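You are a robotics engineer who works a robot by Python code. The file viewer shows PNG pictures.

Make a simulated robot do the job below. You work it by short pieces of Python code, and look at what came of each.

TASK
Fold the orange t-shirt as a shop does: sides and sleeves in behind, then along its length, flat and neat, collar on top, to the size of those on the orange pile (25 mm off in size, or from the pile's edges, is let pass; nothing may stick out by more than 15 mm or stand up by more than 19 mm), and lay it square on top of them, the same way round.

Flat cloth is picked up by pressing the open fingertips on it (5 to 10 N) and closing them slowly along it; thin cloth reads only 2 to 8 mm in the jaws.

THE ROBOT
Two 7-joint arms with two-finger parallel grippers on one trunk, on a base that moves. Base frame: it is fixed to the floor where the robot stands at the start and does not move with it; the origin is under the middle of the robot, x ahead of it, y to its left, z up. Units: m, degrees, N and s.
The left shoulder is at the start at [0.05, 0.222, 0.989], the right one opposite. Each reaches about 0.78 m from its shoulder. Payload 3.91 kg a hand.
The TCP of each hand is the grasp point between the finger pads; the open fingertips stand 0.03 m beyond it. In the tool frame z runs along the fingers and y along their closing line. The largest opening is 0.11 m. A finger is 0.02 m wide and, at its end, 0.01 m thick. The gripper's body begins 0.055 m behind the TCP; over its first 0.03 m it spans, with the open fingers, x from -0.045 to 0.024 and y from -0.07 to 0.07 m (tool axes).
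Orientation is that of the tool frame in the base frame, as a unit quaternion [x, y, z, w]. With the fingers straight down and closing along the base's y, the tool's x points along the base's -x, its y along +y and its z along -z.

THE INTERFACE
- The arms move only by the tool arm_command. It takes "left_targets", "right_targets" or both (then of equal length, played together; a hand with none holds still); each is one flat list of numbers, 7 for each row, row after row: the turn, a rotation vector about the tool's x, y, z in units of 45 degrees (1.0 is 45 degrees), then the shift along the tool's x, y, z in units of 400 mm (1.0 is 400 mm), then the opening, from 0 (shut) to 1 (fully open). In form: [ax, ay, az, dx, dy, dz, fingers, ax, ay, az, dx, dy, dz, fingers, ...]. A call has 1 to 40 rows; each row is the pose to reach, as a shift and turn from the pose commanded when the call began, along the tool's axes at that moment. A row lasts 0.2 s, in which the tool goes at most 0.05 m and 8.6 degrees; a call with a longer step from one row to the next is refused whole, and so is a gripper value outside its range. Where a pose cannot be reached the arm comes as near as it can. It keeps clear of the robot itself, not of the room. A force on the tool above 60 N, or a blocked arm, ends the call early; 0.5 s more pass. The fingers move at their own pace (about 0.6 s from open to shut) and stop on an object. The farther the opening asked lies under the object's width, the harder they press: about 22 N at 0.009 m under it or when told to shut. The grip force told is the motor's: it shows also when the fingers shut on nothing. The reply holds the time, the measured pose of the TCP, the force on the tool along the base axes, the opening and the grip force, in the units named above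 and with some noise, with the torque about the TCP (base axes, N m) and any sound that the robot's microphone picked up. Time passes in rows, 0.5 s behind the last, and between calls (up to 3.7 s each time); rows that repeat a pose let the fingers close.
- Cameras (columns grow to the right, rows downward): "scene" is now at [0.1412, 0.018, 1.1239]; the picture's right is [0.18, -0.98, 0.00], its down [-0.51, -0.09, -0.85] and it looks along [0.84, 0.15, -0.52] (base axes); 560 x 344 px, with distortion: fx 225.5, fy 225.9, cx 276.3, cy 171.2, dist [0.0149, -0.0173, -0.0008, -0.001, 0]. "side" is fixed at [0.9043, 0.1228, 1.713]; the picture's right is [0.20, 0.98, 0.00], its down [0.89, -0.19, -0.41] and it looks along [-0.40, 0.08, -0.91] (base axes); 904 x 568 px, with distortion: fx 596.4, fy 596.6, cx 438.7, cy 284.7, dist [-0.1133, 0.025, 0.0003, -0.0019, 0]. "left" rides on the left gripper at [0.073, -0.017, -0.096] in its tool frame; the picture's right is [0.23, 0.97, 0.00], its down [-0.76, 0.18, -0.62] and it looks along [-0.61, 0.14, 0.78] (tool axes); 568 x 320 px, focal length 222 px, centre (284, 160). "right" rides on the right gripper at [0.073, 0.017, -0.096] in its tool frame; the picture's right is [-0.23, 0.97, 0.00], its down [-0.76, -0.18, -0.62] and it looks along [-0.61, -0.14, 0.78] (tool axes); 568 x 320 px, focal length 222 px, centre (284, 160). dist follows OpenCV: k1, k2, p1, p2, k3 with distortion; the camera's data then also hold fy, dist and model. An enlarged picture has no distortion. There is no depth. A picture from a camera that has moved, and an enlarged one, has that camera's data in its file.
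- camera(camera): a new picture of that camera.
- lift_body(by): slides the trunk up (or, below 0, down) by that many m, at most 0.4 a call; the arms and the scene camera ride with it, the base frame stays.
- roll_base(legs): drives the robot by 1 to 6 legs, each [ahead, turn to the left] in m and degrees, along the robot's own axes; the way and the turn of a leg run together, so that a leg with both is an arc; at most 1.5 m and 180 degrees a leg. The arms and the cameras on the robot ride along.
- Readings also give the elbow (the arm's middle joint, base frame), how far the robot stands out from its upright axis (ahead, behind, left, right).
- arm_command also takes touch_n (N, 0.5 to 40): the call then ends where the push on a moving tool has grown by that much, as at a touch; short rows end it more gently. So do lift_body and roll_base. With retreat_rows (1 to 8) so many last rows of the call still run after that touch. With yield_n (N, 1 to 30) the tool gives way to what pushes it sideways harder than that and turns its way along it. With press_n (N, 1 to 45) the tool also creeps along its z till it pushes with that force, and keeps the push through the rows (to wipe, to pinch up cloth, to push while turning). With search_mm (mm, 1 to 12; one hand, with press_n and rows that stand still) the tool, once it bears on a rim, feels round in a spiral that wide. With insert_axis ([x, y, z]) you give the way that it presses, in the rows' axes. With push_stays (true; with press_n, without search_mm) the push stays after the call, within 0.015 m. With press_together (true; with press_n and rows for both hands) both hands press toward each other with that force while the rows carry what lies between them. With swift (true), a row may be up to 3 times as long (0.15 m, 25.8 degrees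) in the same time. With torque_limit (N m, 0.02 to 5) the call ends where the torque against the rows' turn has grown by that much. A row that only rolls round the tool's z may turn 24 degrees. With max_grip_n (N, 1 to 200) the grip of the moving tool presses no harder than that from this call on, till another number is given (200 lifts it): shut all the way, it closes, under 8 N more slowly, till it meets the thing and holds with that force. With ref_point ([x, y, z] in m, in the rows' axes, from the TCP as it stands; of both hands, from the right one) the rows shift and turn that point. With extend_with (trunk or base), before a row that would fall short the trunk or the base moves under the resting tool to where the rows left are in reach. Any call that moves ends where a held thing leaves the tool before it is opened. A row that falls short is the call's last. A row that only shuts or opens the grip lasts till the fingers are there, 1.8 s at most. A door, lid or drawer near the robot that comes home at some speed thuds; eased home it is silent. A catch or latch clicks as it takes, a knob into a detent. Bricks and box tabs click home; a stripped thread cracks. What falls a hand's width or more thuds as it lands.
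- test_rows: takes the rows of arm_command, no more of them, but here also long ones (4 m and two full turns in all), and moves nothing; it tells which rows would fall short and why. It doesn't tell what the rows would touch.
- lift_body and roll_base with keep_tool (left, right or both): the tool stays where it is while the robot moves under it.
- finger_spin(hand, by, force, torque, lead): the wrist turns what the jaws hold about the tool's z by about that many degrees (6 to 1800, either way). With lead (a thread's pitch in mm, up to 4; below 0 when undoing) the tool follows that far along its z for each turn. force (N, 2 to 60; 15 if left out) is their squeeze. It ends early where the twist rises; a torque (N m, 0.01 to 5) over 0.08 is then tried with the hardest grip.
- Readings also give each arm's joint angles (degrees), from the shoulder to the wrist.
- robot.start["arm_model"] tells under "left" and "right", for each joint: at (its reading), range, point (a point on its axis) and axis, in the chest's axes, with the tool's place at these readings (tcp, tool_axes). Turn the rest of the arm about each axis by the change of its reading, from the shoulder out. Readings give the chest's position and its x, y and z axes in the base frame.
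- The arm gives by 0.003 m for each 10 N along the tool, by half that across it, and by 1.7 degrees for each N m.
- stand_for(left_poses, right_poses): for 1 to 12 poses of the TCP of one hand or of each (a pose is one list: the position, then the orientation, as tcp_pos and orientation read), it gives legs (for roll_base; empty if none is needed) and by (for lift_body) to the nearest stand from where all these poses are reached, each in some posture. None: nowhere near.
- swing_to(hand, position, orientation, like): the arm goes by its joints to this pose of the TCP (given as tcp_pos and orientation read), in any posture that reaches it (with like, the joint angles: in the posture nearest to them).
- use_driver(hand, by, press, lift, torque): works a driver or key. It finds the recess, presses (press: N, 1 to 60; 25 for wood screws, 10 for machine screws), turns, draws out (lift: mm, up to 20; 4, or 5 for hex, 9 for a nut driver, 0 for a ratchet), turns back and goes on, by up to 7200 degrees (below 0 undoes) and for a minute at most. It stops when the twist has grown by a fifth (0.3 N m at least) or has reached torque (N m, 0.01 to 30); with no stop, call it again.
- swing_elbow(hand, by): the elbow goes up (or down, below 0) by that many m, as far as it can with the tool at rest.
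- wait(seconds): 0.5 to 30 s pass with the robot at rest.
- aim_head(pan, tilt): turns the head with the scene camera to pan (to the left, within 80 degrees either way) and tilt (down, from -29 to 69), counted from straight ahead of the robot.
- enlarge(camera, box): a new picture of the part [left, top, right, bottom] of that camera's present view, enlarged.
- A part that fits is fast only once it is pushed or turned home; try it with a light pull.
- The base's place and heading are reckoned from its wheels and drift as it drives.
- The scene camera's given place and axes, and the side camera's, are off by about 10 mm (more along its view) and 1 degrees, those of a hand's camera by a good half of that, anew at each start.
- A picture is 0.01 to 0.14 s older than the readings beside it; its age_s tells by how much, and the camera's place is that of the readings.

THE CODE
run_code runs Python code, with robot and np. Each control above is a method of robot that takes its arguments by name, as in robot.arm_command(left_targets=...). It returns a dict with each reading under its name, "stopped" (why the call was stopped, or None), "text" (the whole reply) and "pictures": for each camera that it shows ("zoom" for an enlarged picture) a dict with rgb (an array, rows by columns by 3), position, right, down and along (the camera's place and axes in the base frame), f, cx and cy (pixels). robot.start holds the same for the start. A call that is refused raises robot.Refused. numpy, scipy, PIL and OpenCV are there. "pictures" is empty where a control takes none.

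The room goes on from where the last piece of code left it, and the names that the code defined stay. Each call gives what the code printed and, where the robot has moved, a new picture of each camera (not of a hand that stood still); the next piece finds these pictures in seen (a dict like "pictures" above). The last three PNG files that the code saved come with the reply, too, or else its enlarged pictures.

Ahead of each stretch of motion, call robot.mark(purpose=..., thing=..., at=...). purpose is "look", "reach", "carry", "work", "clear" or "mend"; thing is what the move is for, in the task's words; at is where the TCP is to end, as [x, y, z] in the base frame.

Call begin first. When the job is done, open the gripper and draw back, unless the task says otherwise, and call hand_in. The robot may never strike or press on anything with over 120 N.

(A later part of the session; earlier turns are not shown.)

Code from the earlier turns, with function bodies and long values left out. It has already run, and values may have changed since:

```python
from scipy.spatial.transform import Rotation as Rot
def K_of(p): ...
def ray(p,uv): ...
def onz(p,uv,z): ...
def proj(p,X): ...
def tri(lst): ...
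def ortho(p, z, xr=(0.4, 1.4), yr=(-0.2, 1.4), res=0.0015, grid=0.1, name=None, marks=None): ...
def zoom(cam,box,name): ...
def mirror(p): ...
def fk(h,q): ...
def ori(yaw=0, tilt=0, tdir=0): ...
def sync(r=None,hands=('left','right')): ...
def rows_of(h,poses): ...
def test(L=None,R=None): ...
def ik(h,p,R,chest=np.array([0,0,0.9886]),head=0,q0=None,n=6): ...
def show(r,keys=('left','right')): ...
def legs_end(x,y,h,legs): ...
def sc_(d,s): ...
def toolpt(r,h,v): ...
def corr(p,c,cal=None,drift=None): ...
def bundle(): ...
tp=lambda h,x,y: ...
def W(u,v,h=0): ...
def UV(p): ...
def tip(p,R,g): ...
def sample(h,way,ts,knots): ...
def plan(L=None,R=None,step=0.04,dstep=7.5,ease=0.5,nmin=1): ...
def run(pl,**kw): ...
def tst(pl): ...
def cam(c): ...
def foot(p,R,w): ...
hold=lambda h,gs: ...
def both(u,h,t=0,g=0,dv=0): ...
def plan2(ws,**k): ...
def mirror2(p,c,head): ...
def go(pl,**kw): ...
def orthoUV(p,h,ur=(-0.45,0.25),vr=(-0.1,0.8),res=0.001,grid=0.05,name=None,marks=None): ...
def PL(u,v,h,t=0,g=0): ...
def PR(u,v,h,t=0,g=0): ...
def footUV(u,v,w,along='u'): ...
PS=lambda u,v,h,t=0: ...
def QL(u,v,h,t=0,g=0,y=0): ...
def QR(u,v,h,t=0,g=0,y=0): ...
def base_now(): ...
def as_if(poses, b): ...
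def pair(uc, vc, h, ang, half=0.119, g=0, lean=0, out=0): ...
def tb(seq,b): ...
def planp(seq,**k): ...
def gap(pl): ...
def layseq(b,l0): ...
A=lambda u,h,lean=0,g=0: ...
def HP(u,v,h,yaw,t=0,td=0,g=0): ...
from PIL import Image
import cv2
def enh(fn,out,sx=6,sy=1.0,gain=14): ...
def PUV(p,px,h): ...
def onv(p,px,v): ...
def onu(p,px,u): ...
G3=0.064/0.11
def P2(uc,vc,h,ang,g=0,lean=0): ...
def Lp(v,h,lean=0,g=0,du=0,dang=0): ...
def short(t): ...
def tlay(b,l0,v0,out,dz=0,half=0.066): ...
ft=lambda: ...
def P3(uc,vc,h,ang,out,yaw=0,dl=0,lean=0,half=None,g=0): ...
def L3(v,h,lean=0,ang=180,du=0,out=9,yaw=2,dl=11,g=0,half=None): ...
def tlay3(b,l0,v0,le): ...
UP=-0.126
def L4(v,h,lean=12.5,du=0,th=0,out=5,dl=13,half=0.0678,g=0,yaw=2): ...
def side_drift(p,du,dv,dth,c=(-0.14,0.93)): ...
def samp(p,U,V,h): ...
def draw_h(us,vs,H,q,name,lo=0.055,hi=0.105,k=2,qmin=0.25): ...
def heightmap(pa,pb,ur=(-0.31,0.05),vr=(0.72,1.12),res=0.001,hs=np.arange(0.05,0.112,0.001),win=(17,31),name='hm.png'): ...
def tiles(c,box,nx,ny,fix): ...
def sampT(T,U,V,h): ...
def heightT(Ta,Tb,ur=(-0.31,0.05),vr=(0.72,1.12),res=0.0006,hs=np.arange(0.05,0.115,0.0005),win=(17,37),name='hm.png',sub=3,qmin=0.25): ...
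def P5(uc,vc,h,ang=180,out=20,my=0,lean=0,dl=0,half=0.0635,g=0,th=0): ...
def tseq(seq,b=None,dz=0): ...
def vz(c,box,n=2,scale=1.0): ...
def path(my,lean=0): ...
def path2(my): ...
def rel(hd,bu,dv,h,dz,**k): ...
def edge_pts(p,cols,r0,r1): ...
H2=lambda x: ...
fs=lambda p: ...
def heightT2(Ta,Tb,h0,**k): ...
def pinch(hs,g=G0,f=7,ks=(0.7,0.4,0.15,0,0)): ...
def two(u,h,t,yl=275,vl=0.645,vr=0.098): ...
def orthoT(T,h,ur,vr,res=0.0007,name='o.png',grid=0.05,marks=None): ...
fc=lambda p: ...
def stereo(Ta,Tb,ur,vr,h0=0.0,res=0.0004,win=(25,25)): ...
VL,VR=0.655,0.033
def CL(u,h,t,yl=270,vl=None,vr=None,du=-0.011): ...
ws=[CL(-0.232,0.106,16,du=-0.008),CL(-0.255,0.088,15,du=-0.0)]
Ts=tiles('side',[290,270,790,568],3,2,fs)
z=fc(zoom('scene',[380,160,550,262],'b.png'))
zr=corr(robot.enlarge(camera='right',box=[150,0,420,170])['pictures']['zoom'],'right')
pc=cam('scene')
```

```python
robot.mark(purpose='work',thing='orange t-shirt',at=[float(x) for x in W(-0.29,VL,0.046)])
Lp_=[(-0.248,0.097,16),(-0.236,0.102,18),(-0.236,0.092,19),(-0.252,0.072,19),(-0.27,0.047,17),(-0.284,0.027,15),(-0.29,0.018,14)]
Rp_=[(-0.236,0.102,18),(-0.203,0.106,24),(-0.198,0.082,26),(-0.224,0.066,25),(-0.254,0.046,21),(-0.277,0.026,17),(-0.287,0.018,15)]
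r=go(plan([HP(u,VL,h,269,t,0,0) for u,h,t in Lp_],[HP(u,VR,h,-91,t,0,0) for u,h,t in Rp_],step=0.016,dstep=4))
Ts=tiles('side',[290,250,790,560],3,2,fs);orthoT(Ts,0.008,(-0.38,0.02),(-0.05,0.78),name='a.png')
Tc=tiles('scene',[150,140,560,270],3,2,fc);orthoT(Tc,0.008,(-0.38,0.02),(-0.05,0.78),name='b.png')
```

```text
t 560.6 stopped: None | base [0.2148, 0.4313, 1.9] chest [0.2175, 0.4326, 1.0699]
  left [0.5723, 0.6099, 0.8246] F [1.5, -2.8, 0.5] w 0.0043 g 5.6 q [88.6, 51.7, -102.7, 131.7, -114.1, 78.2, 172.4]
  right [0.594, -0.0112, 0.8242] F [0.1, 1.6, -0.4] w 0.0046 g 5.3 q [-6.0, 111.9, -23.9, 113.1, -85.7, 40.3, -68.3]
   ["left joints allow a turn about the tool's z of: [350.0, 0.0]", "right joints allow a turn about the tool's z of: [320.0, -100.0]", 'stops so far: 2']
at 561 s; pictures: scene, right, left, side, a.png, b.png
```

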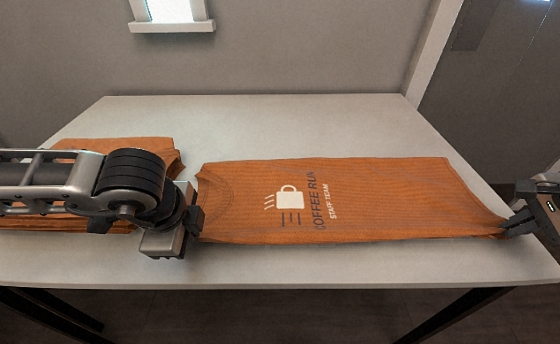

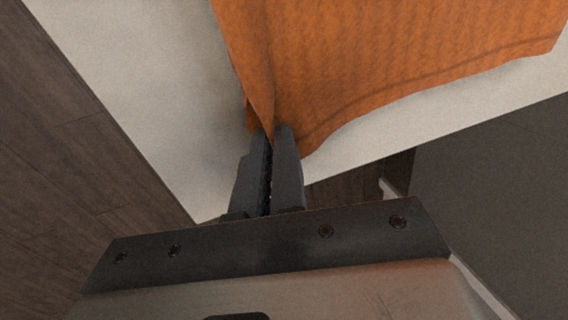

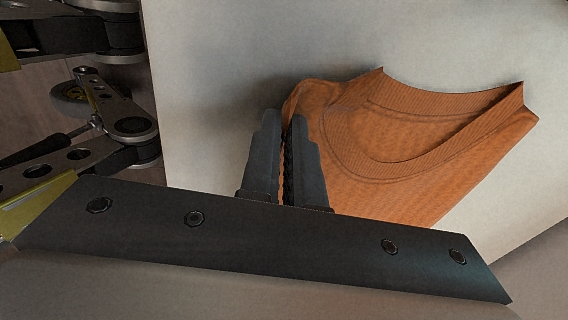

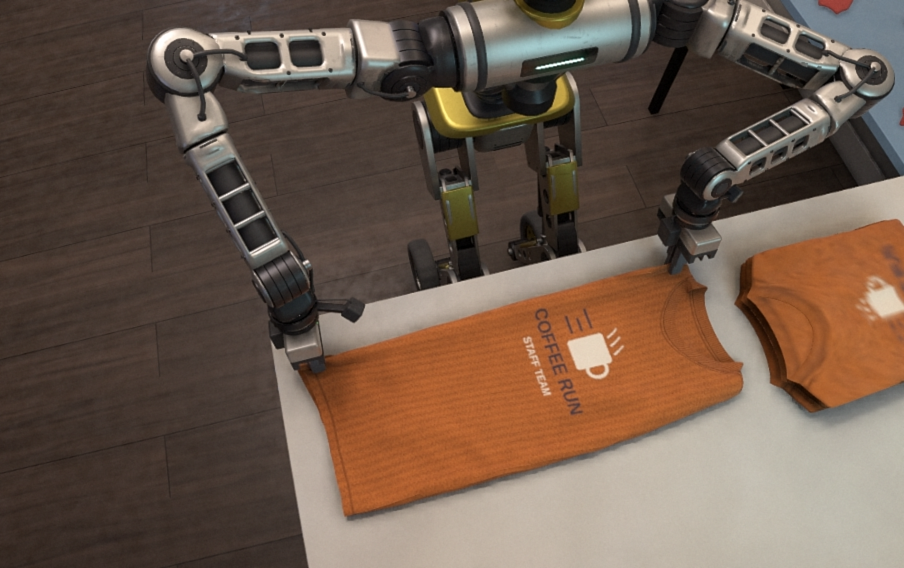

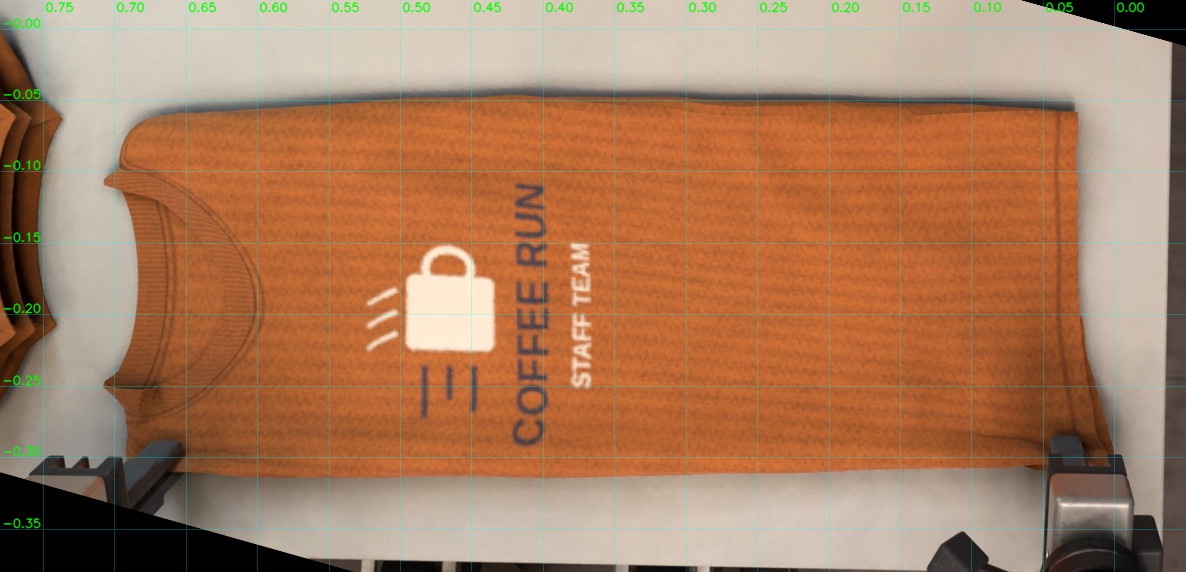

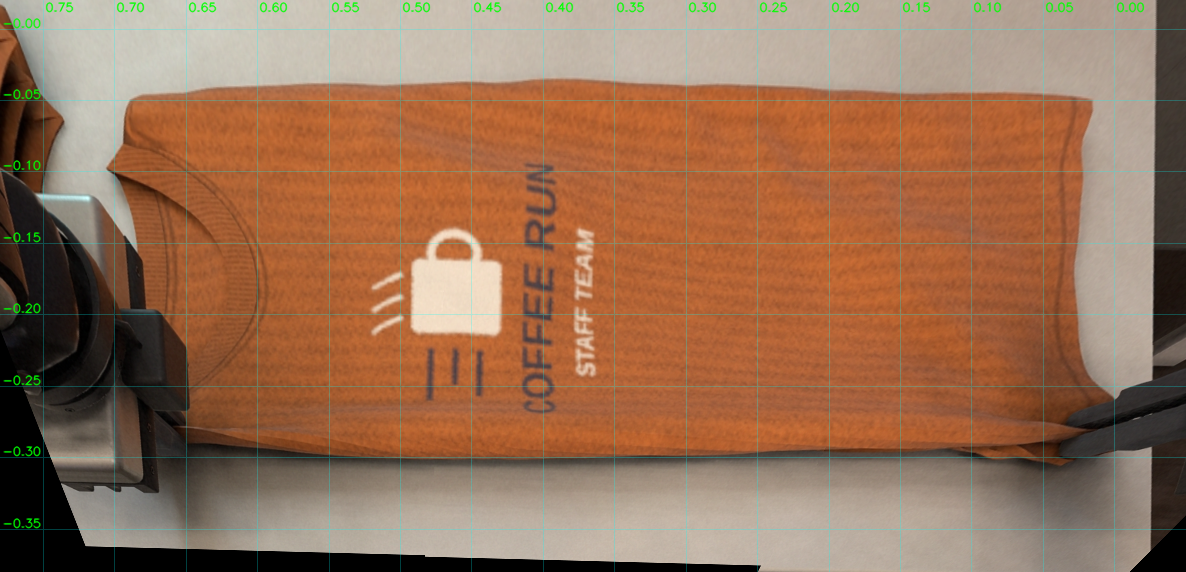

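```python
robot.mark(purpose='clear',thing='orange t-shirt',at=[float(x) for x in W(-0.32,VL,0.12)])
g=0.02/0.11
rel_=[(-0.003,0.0165,14,0.6),(-0.008,0.016,13,1),(-0.015,0.016,12,1),(-0.023,0.018,11,1),(-0.031,0.025,10,1),(-0.036,0.04,8,1),(-0.036,0.065,6,1),(-0.03,0.09,4,1)]
L=[HP(-0.29+d,VL,h,269-i*1.5,t,0,g*k) for i,(d,h,t,k) in enumerate(rel_)];R=[HP(-0.287+d,VR,h,-91,t,0,g*k) for d,h,t,k in rel_]
r=go({'left':L,'right':R})
Ts=tiles('side',[290,250,790,560],4,3,fs);orthoT(Ts,0.012,(-0.38,0.02),(-0.05,0.78),name='a.png')
Tc=tiles('scene',[170,145,540,255],5,2,fc);orthoT(Tc,0.012,(-0.38,0.02),(-0.05,0.78),name='b.png')
def hmap(Ta,Tb,h0,ur,vr,res=0.0007,kk=3):
    us,vs,H,q=heightT(Ta,Tb,ur=ur,vr=vr,res=res,hs=np.arange(h0-0.006,h0+0.05,0.0005),name='tmp_hm.png')
    im=cv2.applyColorMap(np.clip((H-h0)/0.05*255,0,255).astype(np.uint8),cv2.COLORMAP_TURBO)[...,::-1].copy();im[q<0.25]//=4
    im=cv2.resize(im,None,fx=kk,fy=kk,interpolation=cv2.INTER_NEAREST)
    for i in range(4,len(us),8):
        for j in range(12,len(vs),12):
            if q[i,j]>0.25: cv2.putText(im,str(int(round(H[i,j]*1000))),(j*kk-8,i*kk+4),0,0.4,(0,0,0),1,cv2.LINE_AA)
        cv2.putText(im,f'{us[i]:.2f}',(0,i*kk+4),0,0.33,(255,255,255),1,cv2.LINE_AA)
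    for j in range(12,len(vs),24): cv2.putText(im,f'{vs[j]:.2f}',(j*kk-14,im.shape[0]-4),0,0.38,(255,255,255),1,cv2.LINE_AA)
    import os;os.remove('tmp_hm.png');Image.fromarray(im).save('hm.png');return us,vs,H,q
_=hmap(Ts,Tc,0.0,(-0.34,-0.02),(0.0,0.73))
```

```text
t 563.1 stopped: None | base [0.2148, 0.4313, 1.9] chest [0.2176, 0.4326, 1.0691]
  left [0.5471, 0.6089, 0.8974] F [0.3, -0.8, -0.2] w 0.0198 g 0.0 q [95.5, 52.0, -91.9, 131.2, -89.7, 89.0, 157.5]
  right [0.5693, -0.0122, 0.8976] F [0.0, -0.2, -0.7] w 0.0201 g 0.1 q [0.7, 120.8, -21.3, 111.9, -66.4, 57.9, -78.9]
   ["left joints allow a turn about the tool's z of: [330.0, -10.0]", "right joints allow a turn about the tool's z of: [270.0, -100.0]", 'stops so far: 2']
at 563 s; pictures: scene, right, left, side, a.png, b.png, hm.png
```

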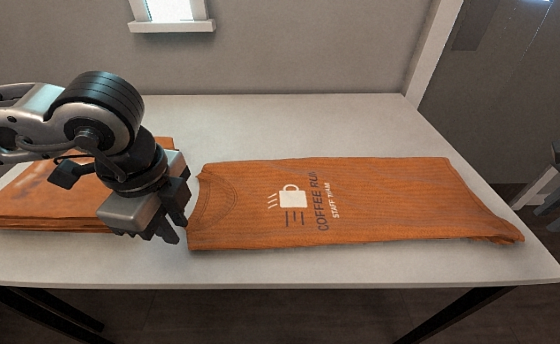

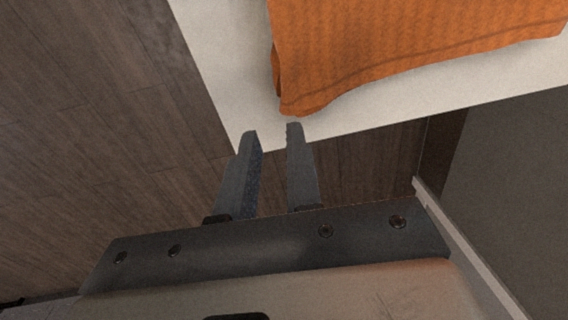

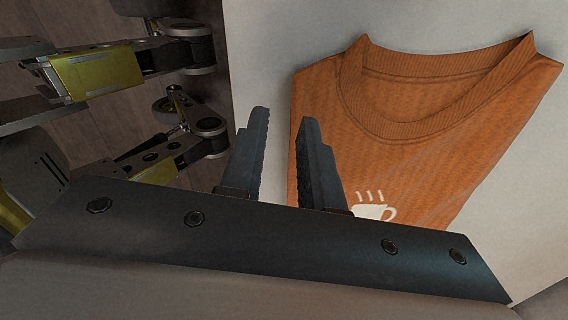

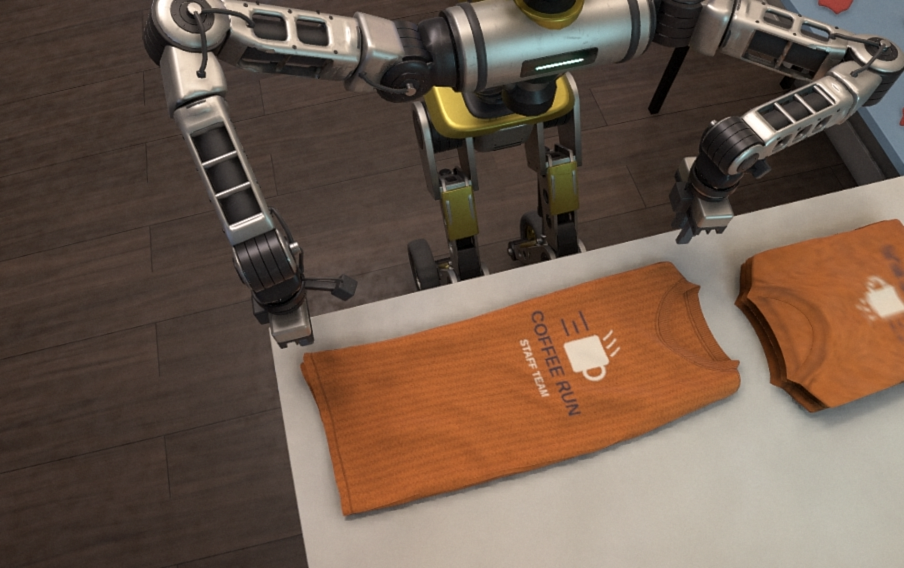

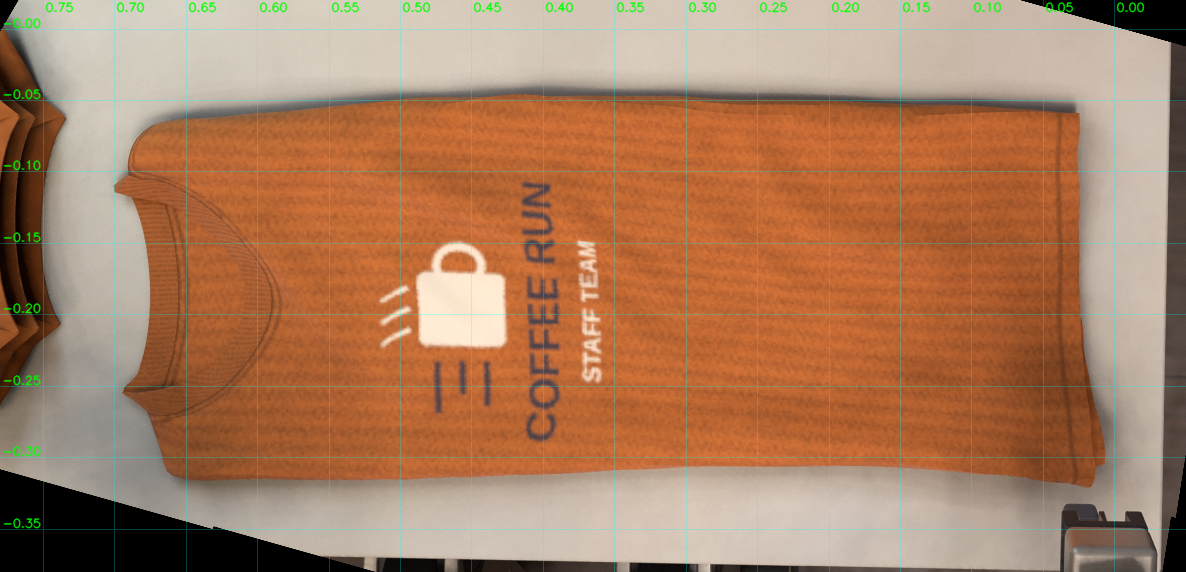

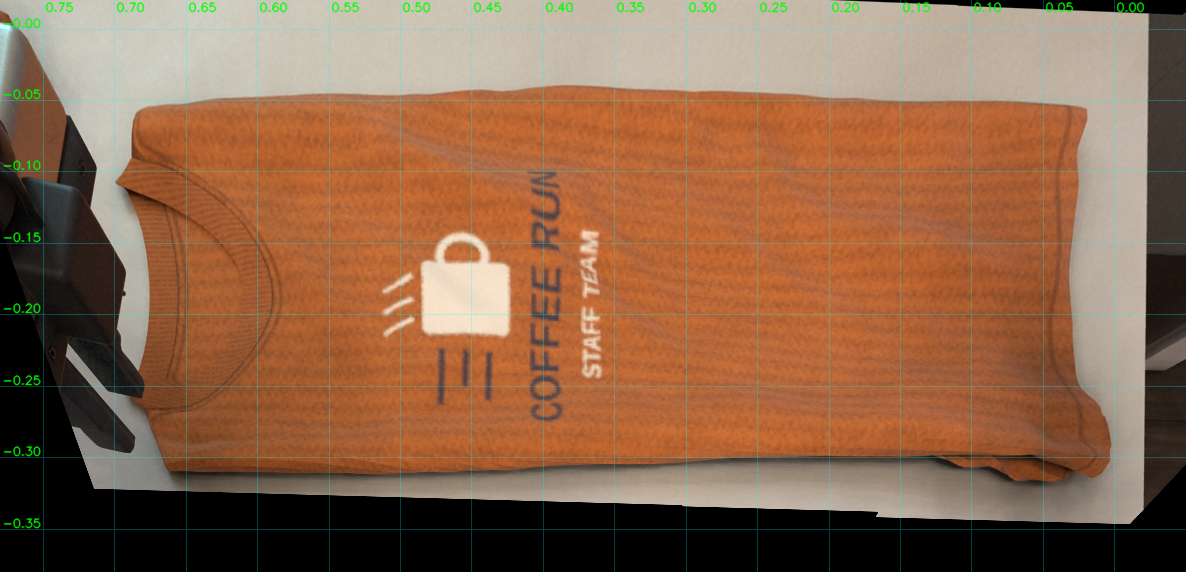

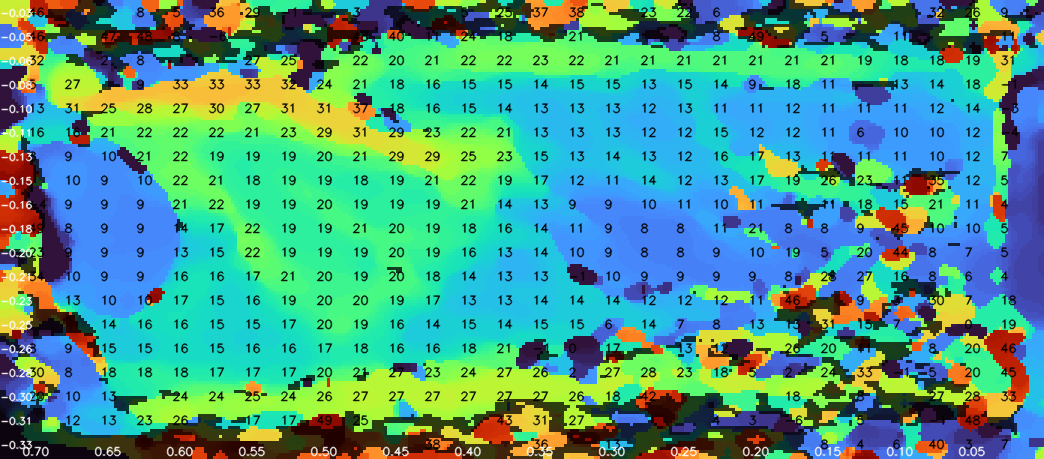

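```python
z=fc(zoom('scene',[440,205,535,260],'b.png'));Image.fromarray(np.clip(z['rgb']*1.5,0,255).astype(np.uint8)).resize((1120,688),Image.LANCZOS).save('b.png')
zr=corr(robot.enlarge(camera='right',box=[220,10,380,130])['pictures']['zoom'],'right');Image.fromarray(np.clip(zr['rgb']*1.4,0,255).astype(np.uint8)).resize((1136,640),Image.LANCZOS).save('c.png')
z=fc(zoom('scene',[320,205,460,260],'a.png'));Image.fromarray(np.clip(z['rgb']*1.5,0,255).astype(np.uint8)).resize((1120,688),Image.LANCZOS).save('a.png')
```

```text
at 563 s; pictures: b.png, c.png, a.png
```

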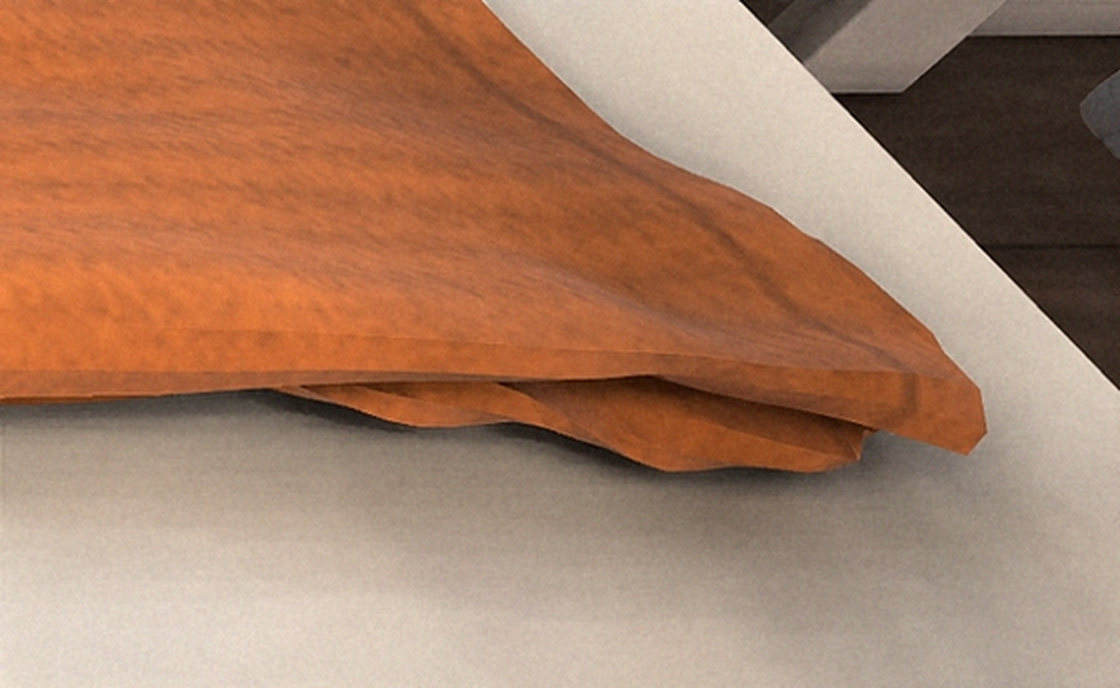

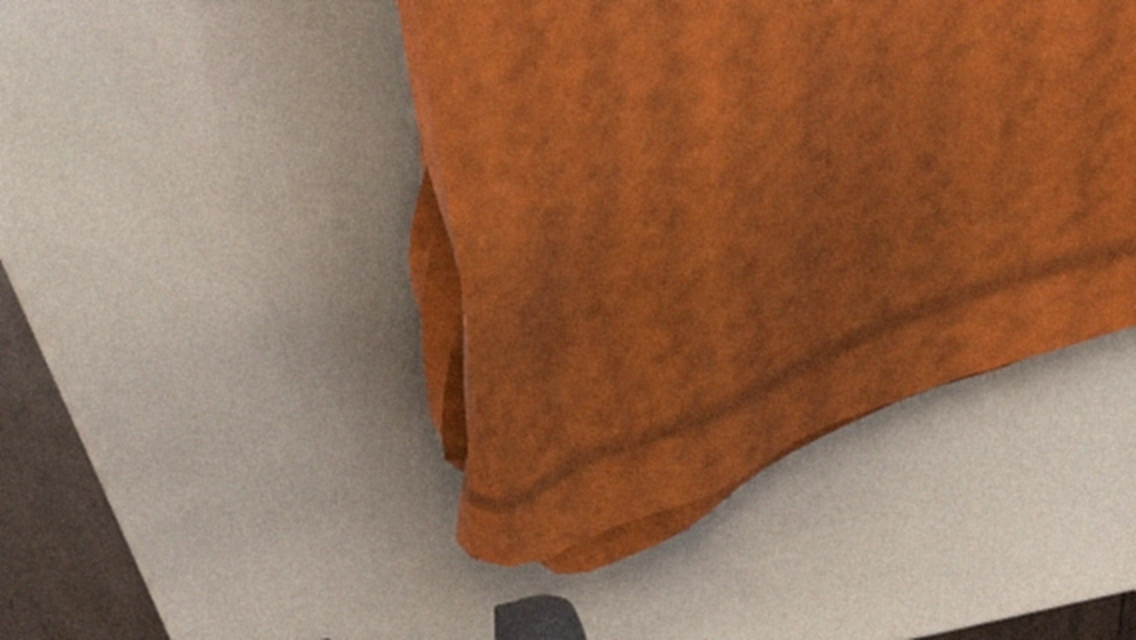

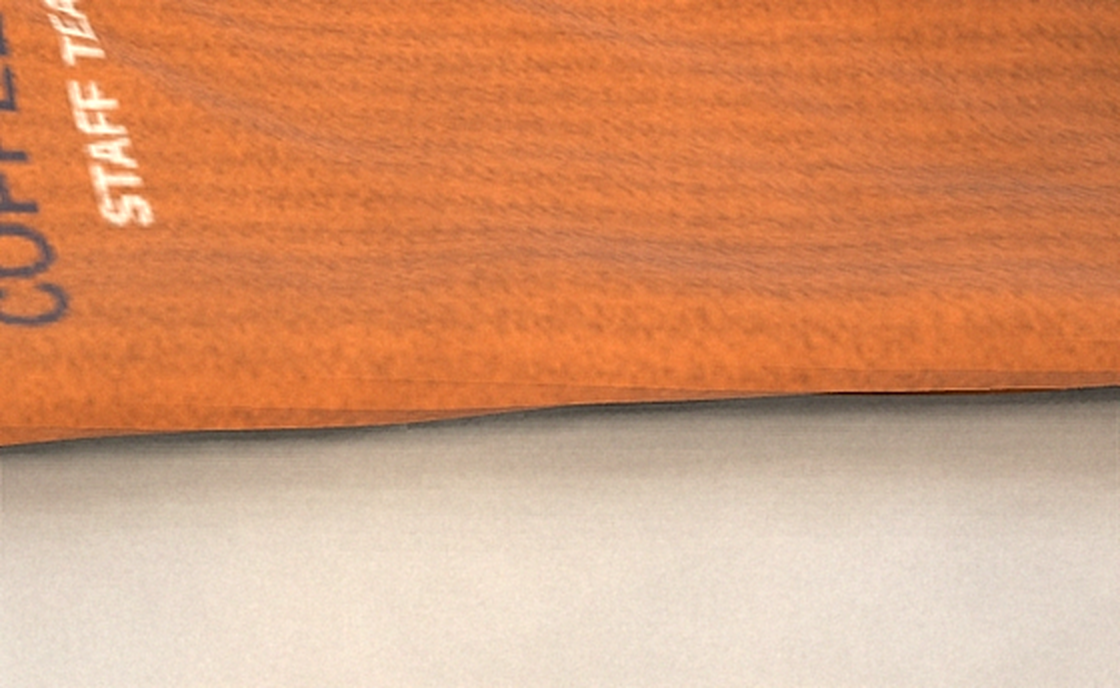

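```python
FL=Rot.from_euler('z',180,degrees=True)
def P6(*a,**k):
    l,r_=P5(*a,**k);return [(l[0],l[1]*FL,l[2]),r_]
UC,VC2=-0.177,0.332
appr=[P6(-0.23,VC2+0.01,0.13,45,10,half=0.19,g=G3),P6(UC,VC2,0.085,8,18,half=0.09,g=G3),P6(UC,VC2,0.04,-1,20,half=0.064,g=G3)]
lift=[P6(UC,VC2,0.008,-1,20,half=0.064),P6(UC,VC2,0.2,-1,20,half=0.064),P6(UC,VC2,0.35,-1,20,half=0.064),P6(UC-0.005,VC2+0.01,0.385,15,20,half=0.064),P6(-0.22,0.40,0.39,55,20,half=0.064),P6(-0.25,0.47,0.385,89,20,half=0.064)]
for b,dz in[(None,0),(None,0.1),((-0.62,0.485,-10),0),((-0.62,0.485,-10),0.1),((-0.62,0.485,-20),0.1),((-0.60,0.48,-25),0.1)]:
    print(b,dz,tseq(appr+lift,b,dz))
print(tseq([P6(-0.465,0.48,0.24,89,21),P6(-0.462,0.48,0.13,89,21),P6(-0.43,0.48,0.075,89,21,0,5),P6(-0.325,0.48,0.05,89,20,0,14),P6(-0.27,0.48,0.04,89,20,0,4)],(-0.87,0.485,0)))
```

```text
None 0 l 2, 3, 4, 5, 6, 7, 8 the arm is stretched; r 9 joint 2 at its end 
None 0.1 l 2, 3, 4, 5, 6, 7, 8 the arm is stretched
(-0.62, 0.485, -10) 0 l 2, 3, 4, 5, 6, 7, 8 the arm is stretched
(-0.62, 0.485, -10) 0.1 l 2, 3, 4, 5, 6, 7 joint 4 at its end 
(-0.62, 0.485, -20) 0.1 l 3, 4, 5, 6 the arm is stretched
(-0.6, 0.48, -25) 0.1 OK
OK
at 563 s; pictures: scene, side
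```

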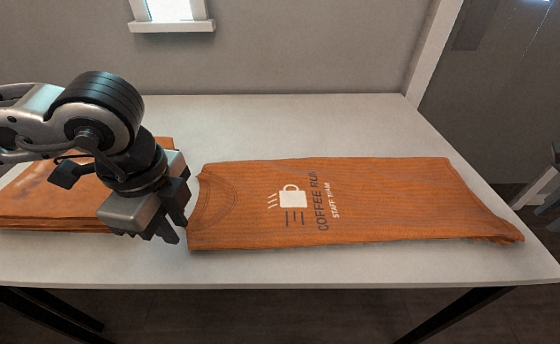

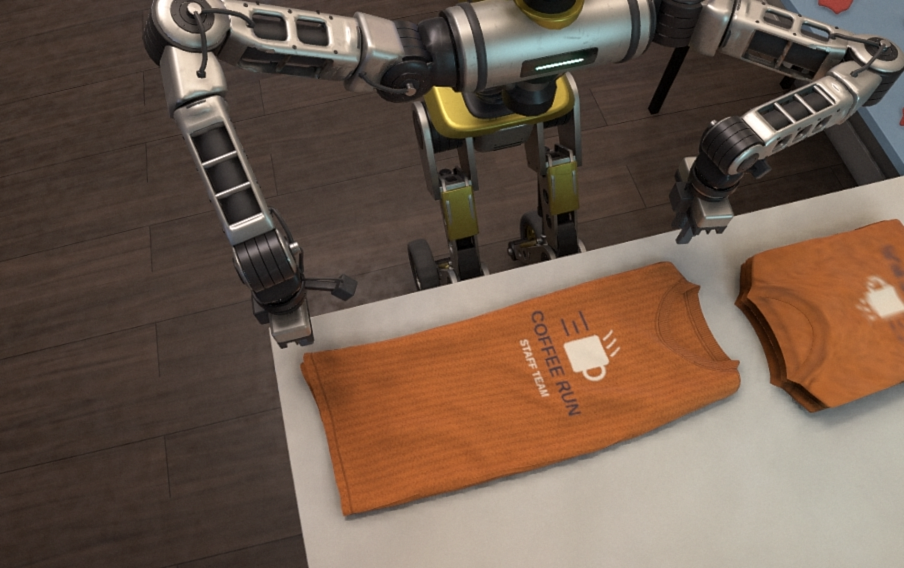

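```python
robot.mark(purpose='reach',thing='orange t-shirt',at=[float(x) for x in W(UC+0.064,VC2,0.04)])
r=robot.lift_body(by=0.10);show(r)
r=robot.roll_base(legs=[[0.058,-25.5]]);show(r);sync(r);print(base_now());ft()
OUT=17
appr=[P6(-0.25,VC2,0.15,35,8,half=0.18,g=G3),P6(UC,VC2,0.09,6,15,half=0.088,g=G3),P6(UC,VC2,0.048,-1,OUT,half=0.064,g=G3)]
pl=planp(appr,step=0.04,dstep=8);print(gap(pl),len(pl['left']))
print(tseq(appr+[P6(UC,VC2,0.008,-1,OUT,half=0.064),P6(UC,VC2,0.2,-1,OUT,half=0.064),P6(UC,VC2,0.35,-1,OUT,half=0.064),P6(UC-0.005,VC2+0.01,0.385,15,OUT,half=0.064),P6(-0.21,0.33,0.39,45,OUT,half=0.064),P6(-0.22,0.30,0.385,64,OUT,half=0.064)]))
r=go(pl)
```

```text
t 564.9 stopped: None | base [0.2148, 0.4313, 1.9] chest [0.2176, 0.4326, 1.1696]
  left [0.5477, 0.6089, 0.9967] F [0.2, -0.5, 1.5] w 0.0198 g 0.1 q [96.3, 52.0, -93.0, 131.1, -89.7, 88.3, 157.5]
  right [0.5696, -0.012, 0.9966] F [0.9, -0.3, -1.2] w 0.0201 g 0.2 q [0.4, 120.7, -21.2, 112.0, -66.5, 57.8, -78.7]
t 566.8 stopped: None | base [0.2706, 0.4196, -23.6] chest [0.2739, 0.4214, 1.1695]
  left [0.6475, 0.4382, 0.9968] F [-0.8, -1.2, 0.4] w 0.0198 g 0.1 q [96.3, 51.9, -93.0, 131.2, -89.7, 88.3, 157.6]
  right [0.4, -0.1319, 0.9968] F [0.3, 0.2, 0.6] w 0.0201 g 0.0 q [0.5, 120.6, -21.3, 111.9, -66.5, 57.8, -78.8]
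[ -0.6013   0.4754 -25.3   ]
[array([-0.2255,  0.4803,  0.1899]), array([-0.4897, -0.0822,  0.1899])]
0.06726808181329802 15
OK
NOT RUN: right hand would fall short: row 10, 11, 12, 13, 14, 15 (row 10: joint 1, 2 at its end (1 is at the shoulder); short by 0.006 m and 1.0 degrees; another posture of the arm reaches the last pose; with extend_with the robot looks for a place from which the rows are in reach)
at 567 s; pictures: scene, right, left, side
```

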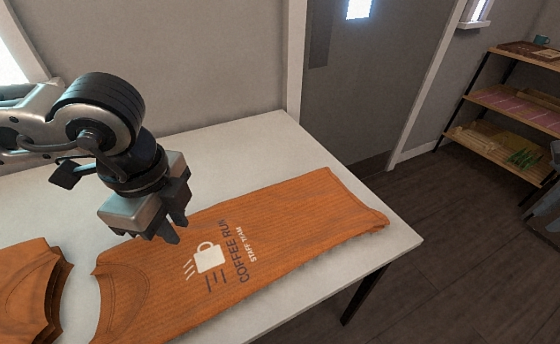

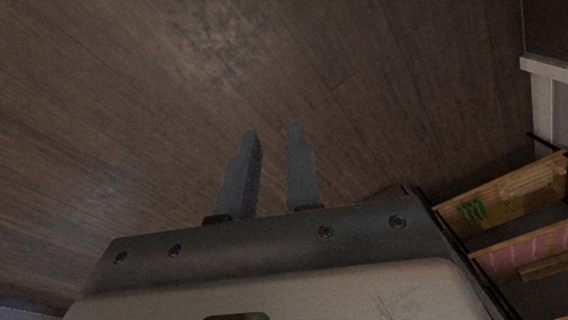

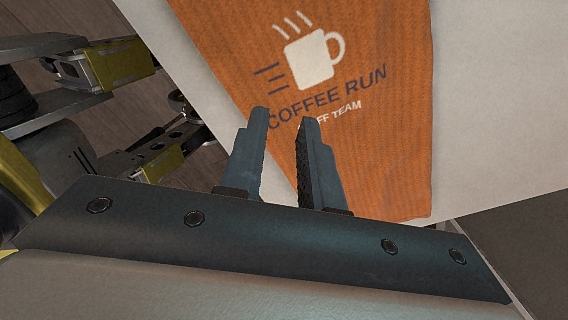

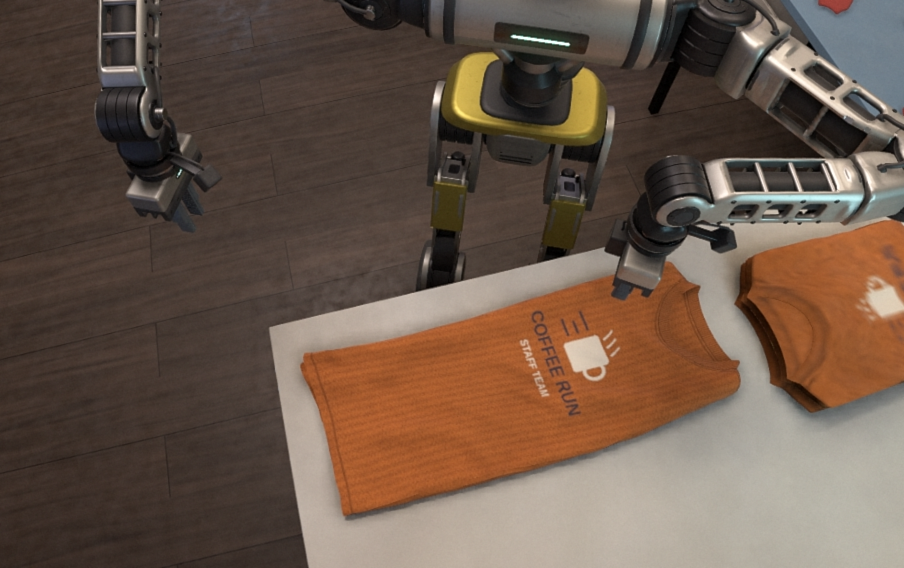

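```python
w=P6(-0.24,VC2,0.16,25,10,half=0.135,g=G3)[1]
print(np.round(UV(w[0]),3))
try:
    r=robot.swing_to(hand='right',position=[float(x) for x in w[0]],orientation=[float(x) for x in w[1].as_quat()],like=[115,50,-118,120,-80,75,-10]);show(r);sync(r)
    appr=[P6(-0.20,VC2,0.125,14,13,half=0.115,g=G3),P6(UC,VC2,0.085,4,16,half=0.08,g=G3),P6(UC,VC2,0.048,-1,OUT,half=0.064,g=G3)]
    pl=planp(appr,step=0.035,dstep=8);print(gap(pl),len(pl['left']))
    print(tseq(appr+[P6(UC,VC2,0.008,-1,OUT,half=0.064),P6(UC,VC2,0.2,-1,OUT,half=0.064),P6(UC,VC2,0.35,-1,OUT,half=0.064),P6(UC-0.005,VC2+0.01,0.385,15,OUT,half=0.064),P6(-0.21,0.33,0.39,45,OUT,half=0.064),P6(-0.22,0.30,0.385,64,OUT,half=0.064)]))
    r=go(pl)
    pr=cam('right');pL=cam('left')
    orthoT([pr],0.014,(-0.34,-0.02),(0.2,0.5),res=0.0005,grid=0.02,name='a.png');orthoT([pL],0.014,(-0.34,-0.02),(0.2,0.5),res=0.0005,grid=0.02,name='b.png')
except robot.Refused as e: print('refused',e)
```

```text
[-0.367  0.273  0.19 ]
t 570.0 stopped: None | base [0.2708, 0.4195, -23.7] chest [0.274, 0.4213, 1.169]
  left [0.6476, 0.4379, 0.9969] F [-1.2, 0.4, 0.5] w 0.0198 g 0.1 q [96.4, 51.9, -92.9, 131.1, -89.5, 88.4, 157.6]
  right [0.5139, 0.2256, 0.9663] F [-0.4, -1.7, -0.5] w 0.0201 g 0.1 q [70.4, 37.8, -74.7, 136.5, -106.0, 96.0, 44.0]
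0.06726808181329802 10
OK
t 572.7 stopped: None | base [0.2708, 0.4195, -23.6] chest [0.274, 0.4214, 1.169]
  left [0.7754, 0.2913, 0.8537] F [2.4, 0.7, 0.6] w 0.0627 g 0.0 q [76.5, 13.8, -92.4, 53.3, -82.0, 85.2, 62.8]
  right [0.6288, 0.2905, 0.8537] F [-0.9, -0.8, 0.5] w 0.063 g 0.1 q [59.9, 16.4, -85.5, 107.2, -133.9, 86.6, 63.9]
   ["left joints allow a turn about the tool's z of: [230.0, -110.0]", "right joints allow a turn about the tool's z of: [140.0, -270.0]", 'stops so far: 2']
at 573 s; pictures: scene, right, left, side, a.png, b.png
```

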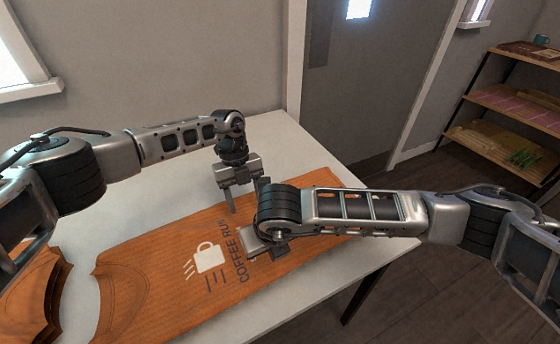

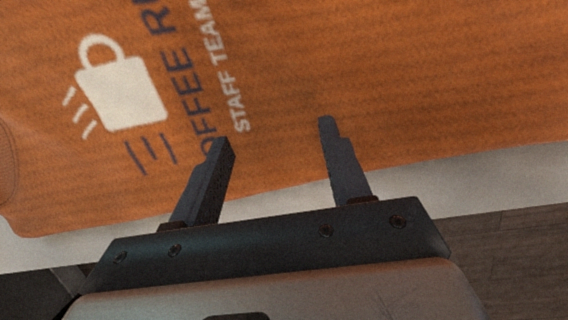

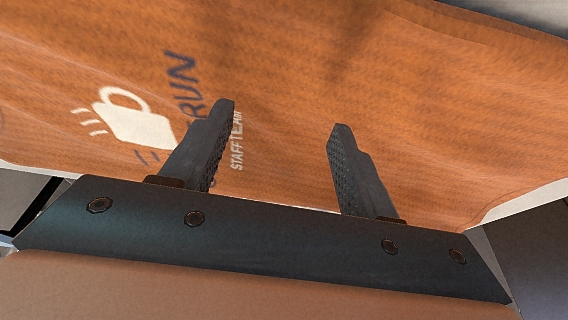

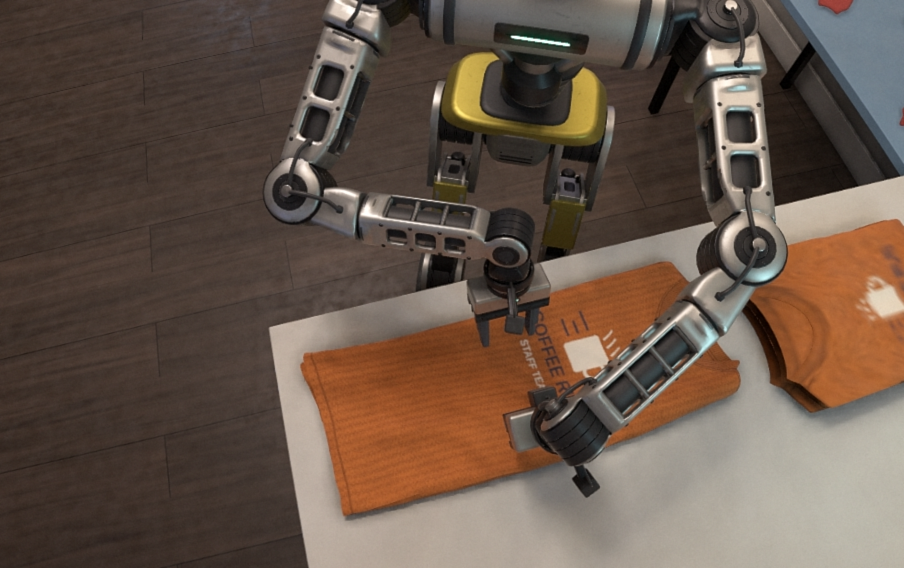

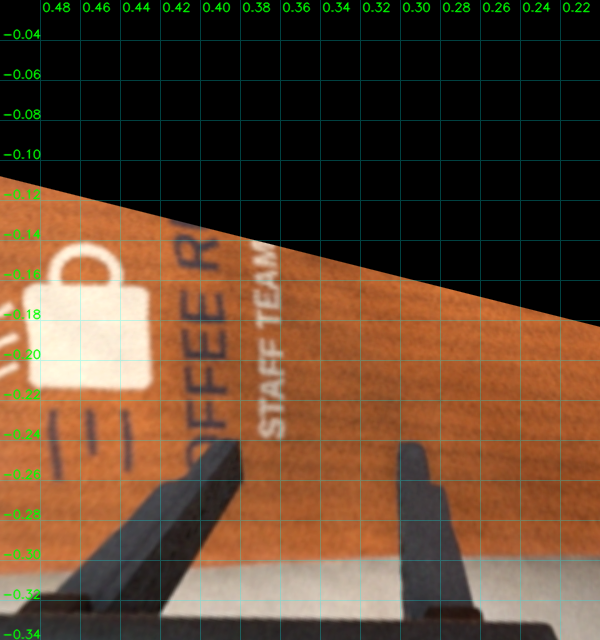

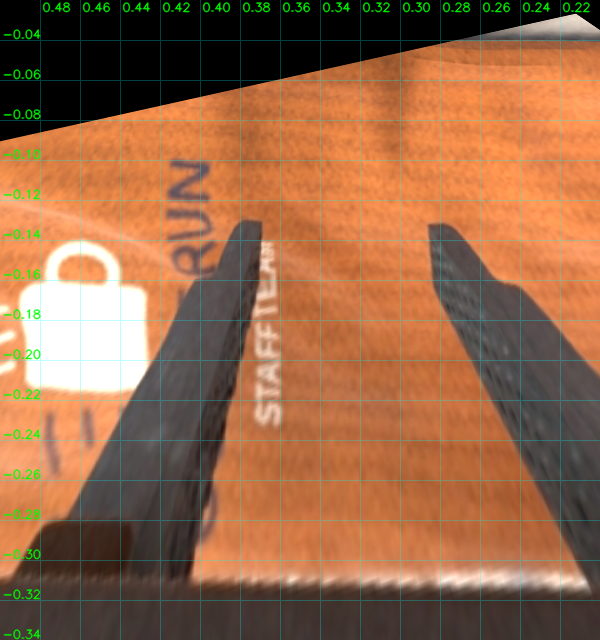

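```python
UC,VC2=-0.1705,0.331
r=go(planp([P6(UC,VC2,0.016,-1,OUT,half=0.065,g=G3)],step=0.014))
r=run({h:hold(h,[G3]*7) for h in('left','right')},press_n=8);ft()
r=run({h:hold(h,list(np.linspace(G3,0,7)[1:])+[0]) for h in('left','right')},press_n=8);ft()
```

```text
t 574.5 stopped: None | base [0.2708, 0.4195, -23.6] chest [0.274, 0.4213, 1.169]
  left [0.7831, 0.2905, 0.8217] F [1.4, 0.5, 1.7] w 0.0627 g 0.0 q [73.5, 10.2, -93.0, 44.9, -82.7, 83.1, 57.7]
  right [0.6343, 0.2887, 0.8215] F [-0.9, 0.6, 0.7] w 0.063 g 0.0 q [57.4, 16.1, -87.6, 102.8, -136.8, 82.2, 62.4]
   ["left joints allow a turn about the tool's z of: [230.0, -110.0]", "right joints allow a turn about the tool's z of: [140.0, -270.0]", 'stops so far: 2']
t 576.1 stopped: None | base [0.2708, 0.4195, -23.7] chest [0.2732, 0.4215, 1.1691]
  left [0.781, 0.2905, 0.8156] F [2.2, 0.2, 7.4] w 0.0627 g 0.4 q [72.8, 10.0, -93.2, 44.7, -83.0, 82.3, 57.7]
  right [0.6365, 0.2894, 0.8155] F [-1.8, 0.1, 7.2] w 0.063 g 0.0 q [57.0, 15.7, -87.9, 101.4, -137.3, 81.2, 62.0]
  synced left [-0.0015 -0.0002 -0.0061]
  synced right [ 0.0015  0.0005 -0.0062]
   ["left joints allow a turn about the tool's z of: [230.0, -110.0]", "right joints allow a turn about the tool's z of: [140.0, -270.0]", 'stops so far: 2']
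[array([-0.1069,  0.3296,  0.0099]), array([-0.234 ,  0.3327,  0.0098])]
t 583.0 stopped: None | base [0.2708, 0.4195, -23.6] chest [0.2731, 0.4216, 1.169]
  left [0.7805, 0.2902, 0.8154] F [1.1, -0.6, 7.8] w 0.0076 g 8.4 q [72.8, 9.8, -93.2, 44.4, -83.0, 82.5, 57.6]
  right [0.6371, 0.2897, 0.8155] F [1.4, 0.5, 8.2] w 0.0073 g 10.0 q [56.8, 15.7, -87.8, 101.5, -137.7, 81.1, 62.3]
  synced left [-0.0005 -0.0003 -0.0002]
  synced right [0.0006 0.0003 0.    ]
   ["left joints allow a turn about the tool's z of: [230.0, -110.0]", "right joints allow a turn about the tool's z of: [130.0, -270.0]", 'stops so far: 2']
[array([-0.1075,  0.3295,  0.0097]), array([-0.2333,  0.333 ,  0.0098])]
at 583 s; pictures: scene, right, left, side
```

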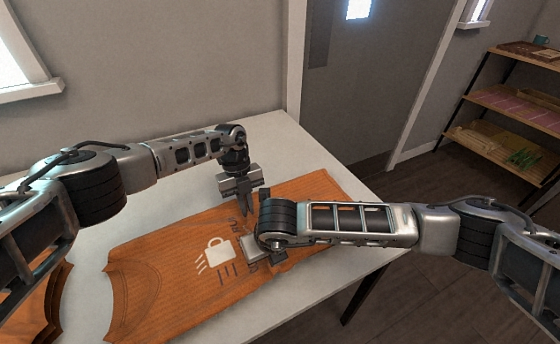

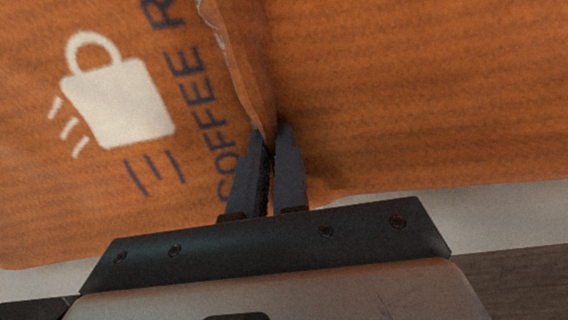

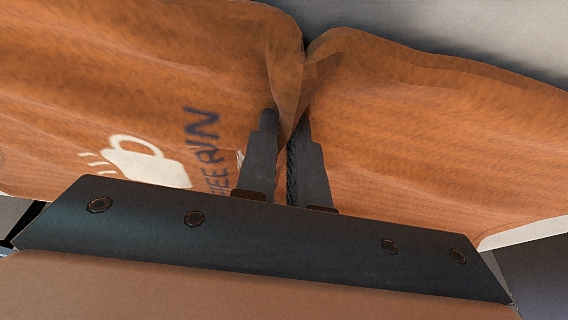

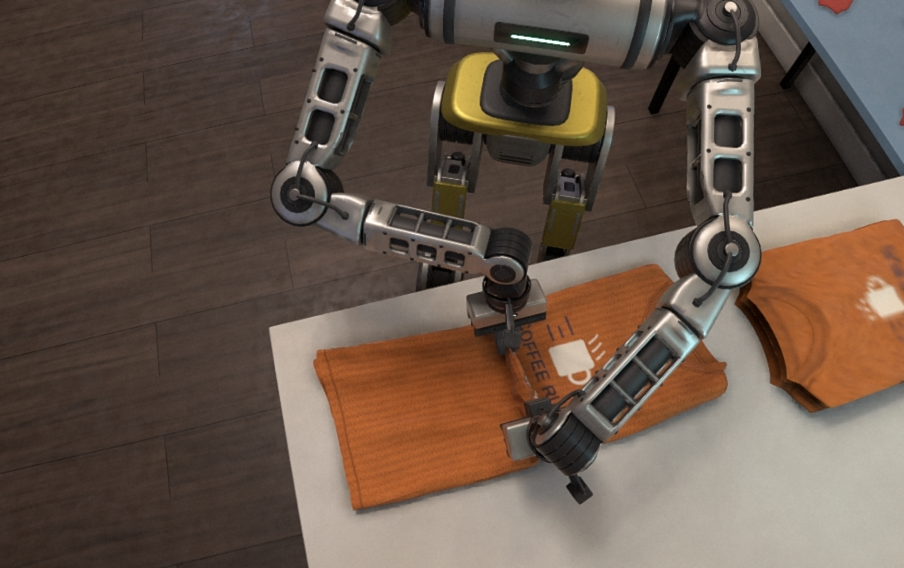

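```python
def PA(uc,vc,h,phi,a,half=0.10,g=0,toe=0):
    res=[]
    for s in(1,-1):
        d=np.array([-np.sin(np.radians(phi)),np.cos(np.radians(phi))])*half*s;f=phi-s*toe
        res.append(HP(uc+d[0],vc+d[1],h,f-90,90-a,f,g))
    return res
def poses(ps): return [[float(x) for x in np.r_[p[0],p[1].as_quat()]] for p in ps]
pick=[PA(-0.44,0.5,0.02,-1,12),PA(-0.378,0.5,0.008,-1,12),PA(-0.36,0.5,0.15,-1,25),PA(-0.30,0.5,0.36,-1,40)]
r=robot.stand_for(left_poses=poses([p[0] for p in pick]),right_poses=poses([p[1] for p in pick]));print(r['text'][-400:])
lay=[PA(UP,1.16,0.40,90,20),PA(UP,1.08,0.34,90,22),PA(UP,0.95,0.24,90,28),PA(UP,0.84,0.11,90,35),PA(UP,0.80,0.07,90,35),PA(UP,0.73,0.08,90,35)]
r=robot.stand_for(left_poses=poses([p[0] for p in lay]),right_poses=poses([p[1] for p in lay]));print(r['text'][-400:])
print({k:v for k,v in r.items() if k not in('text','pictures')})
```

```text
legs: [[0.0, -14.0], [-0.3092, 0.0], [0.0, 14.0]]
by: 0.0
legs: None
by: None
{'stopped': None, 'legs': None, 'by': None}
at 583 s; pictures: scene, side
```

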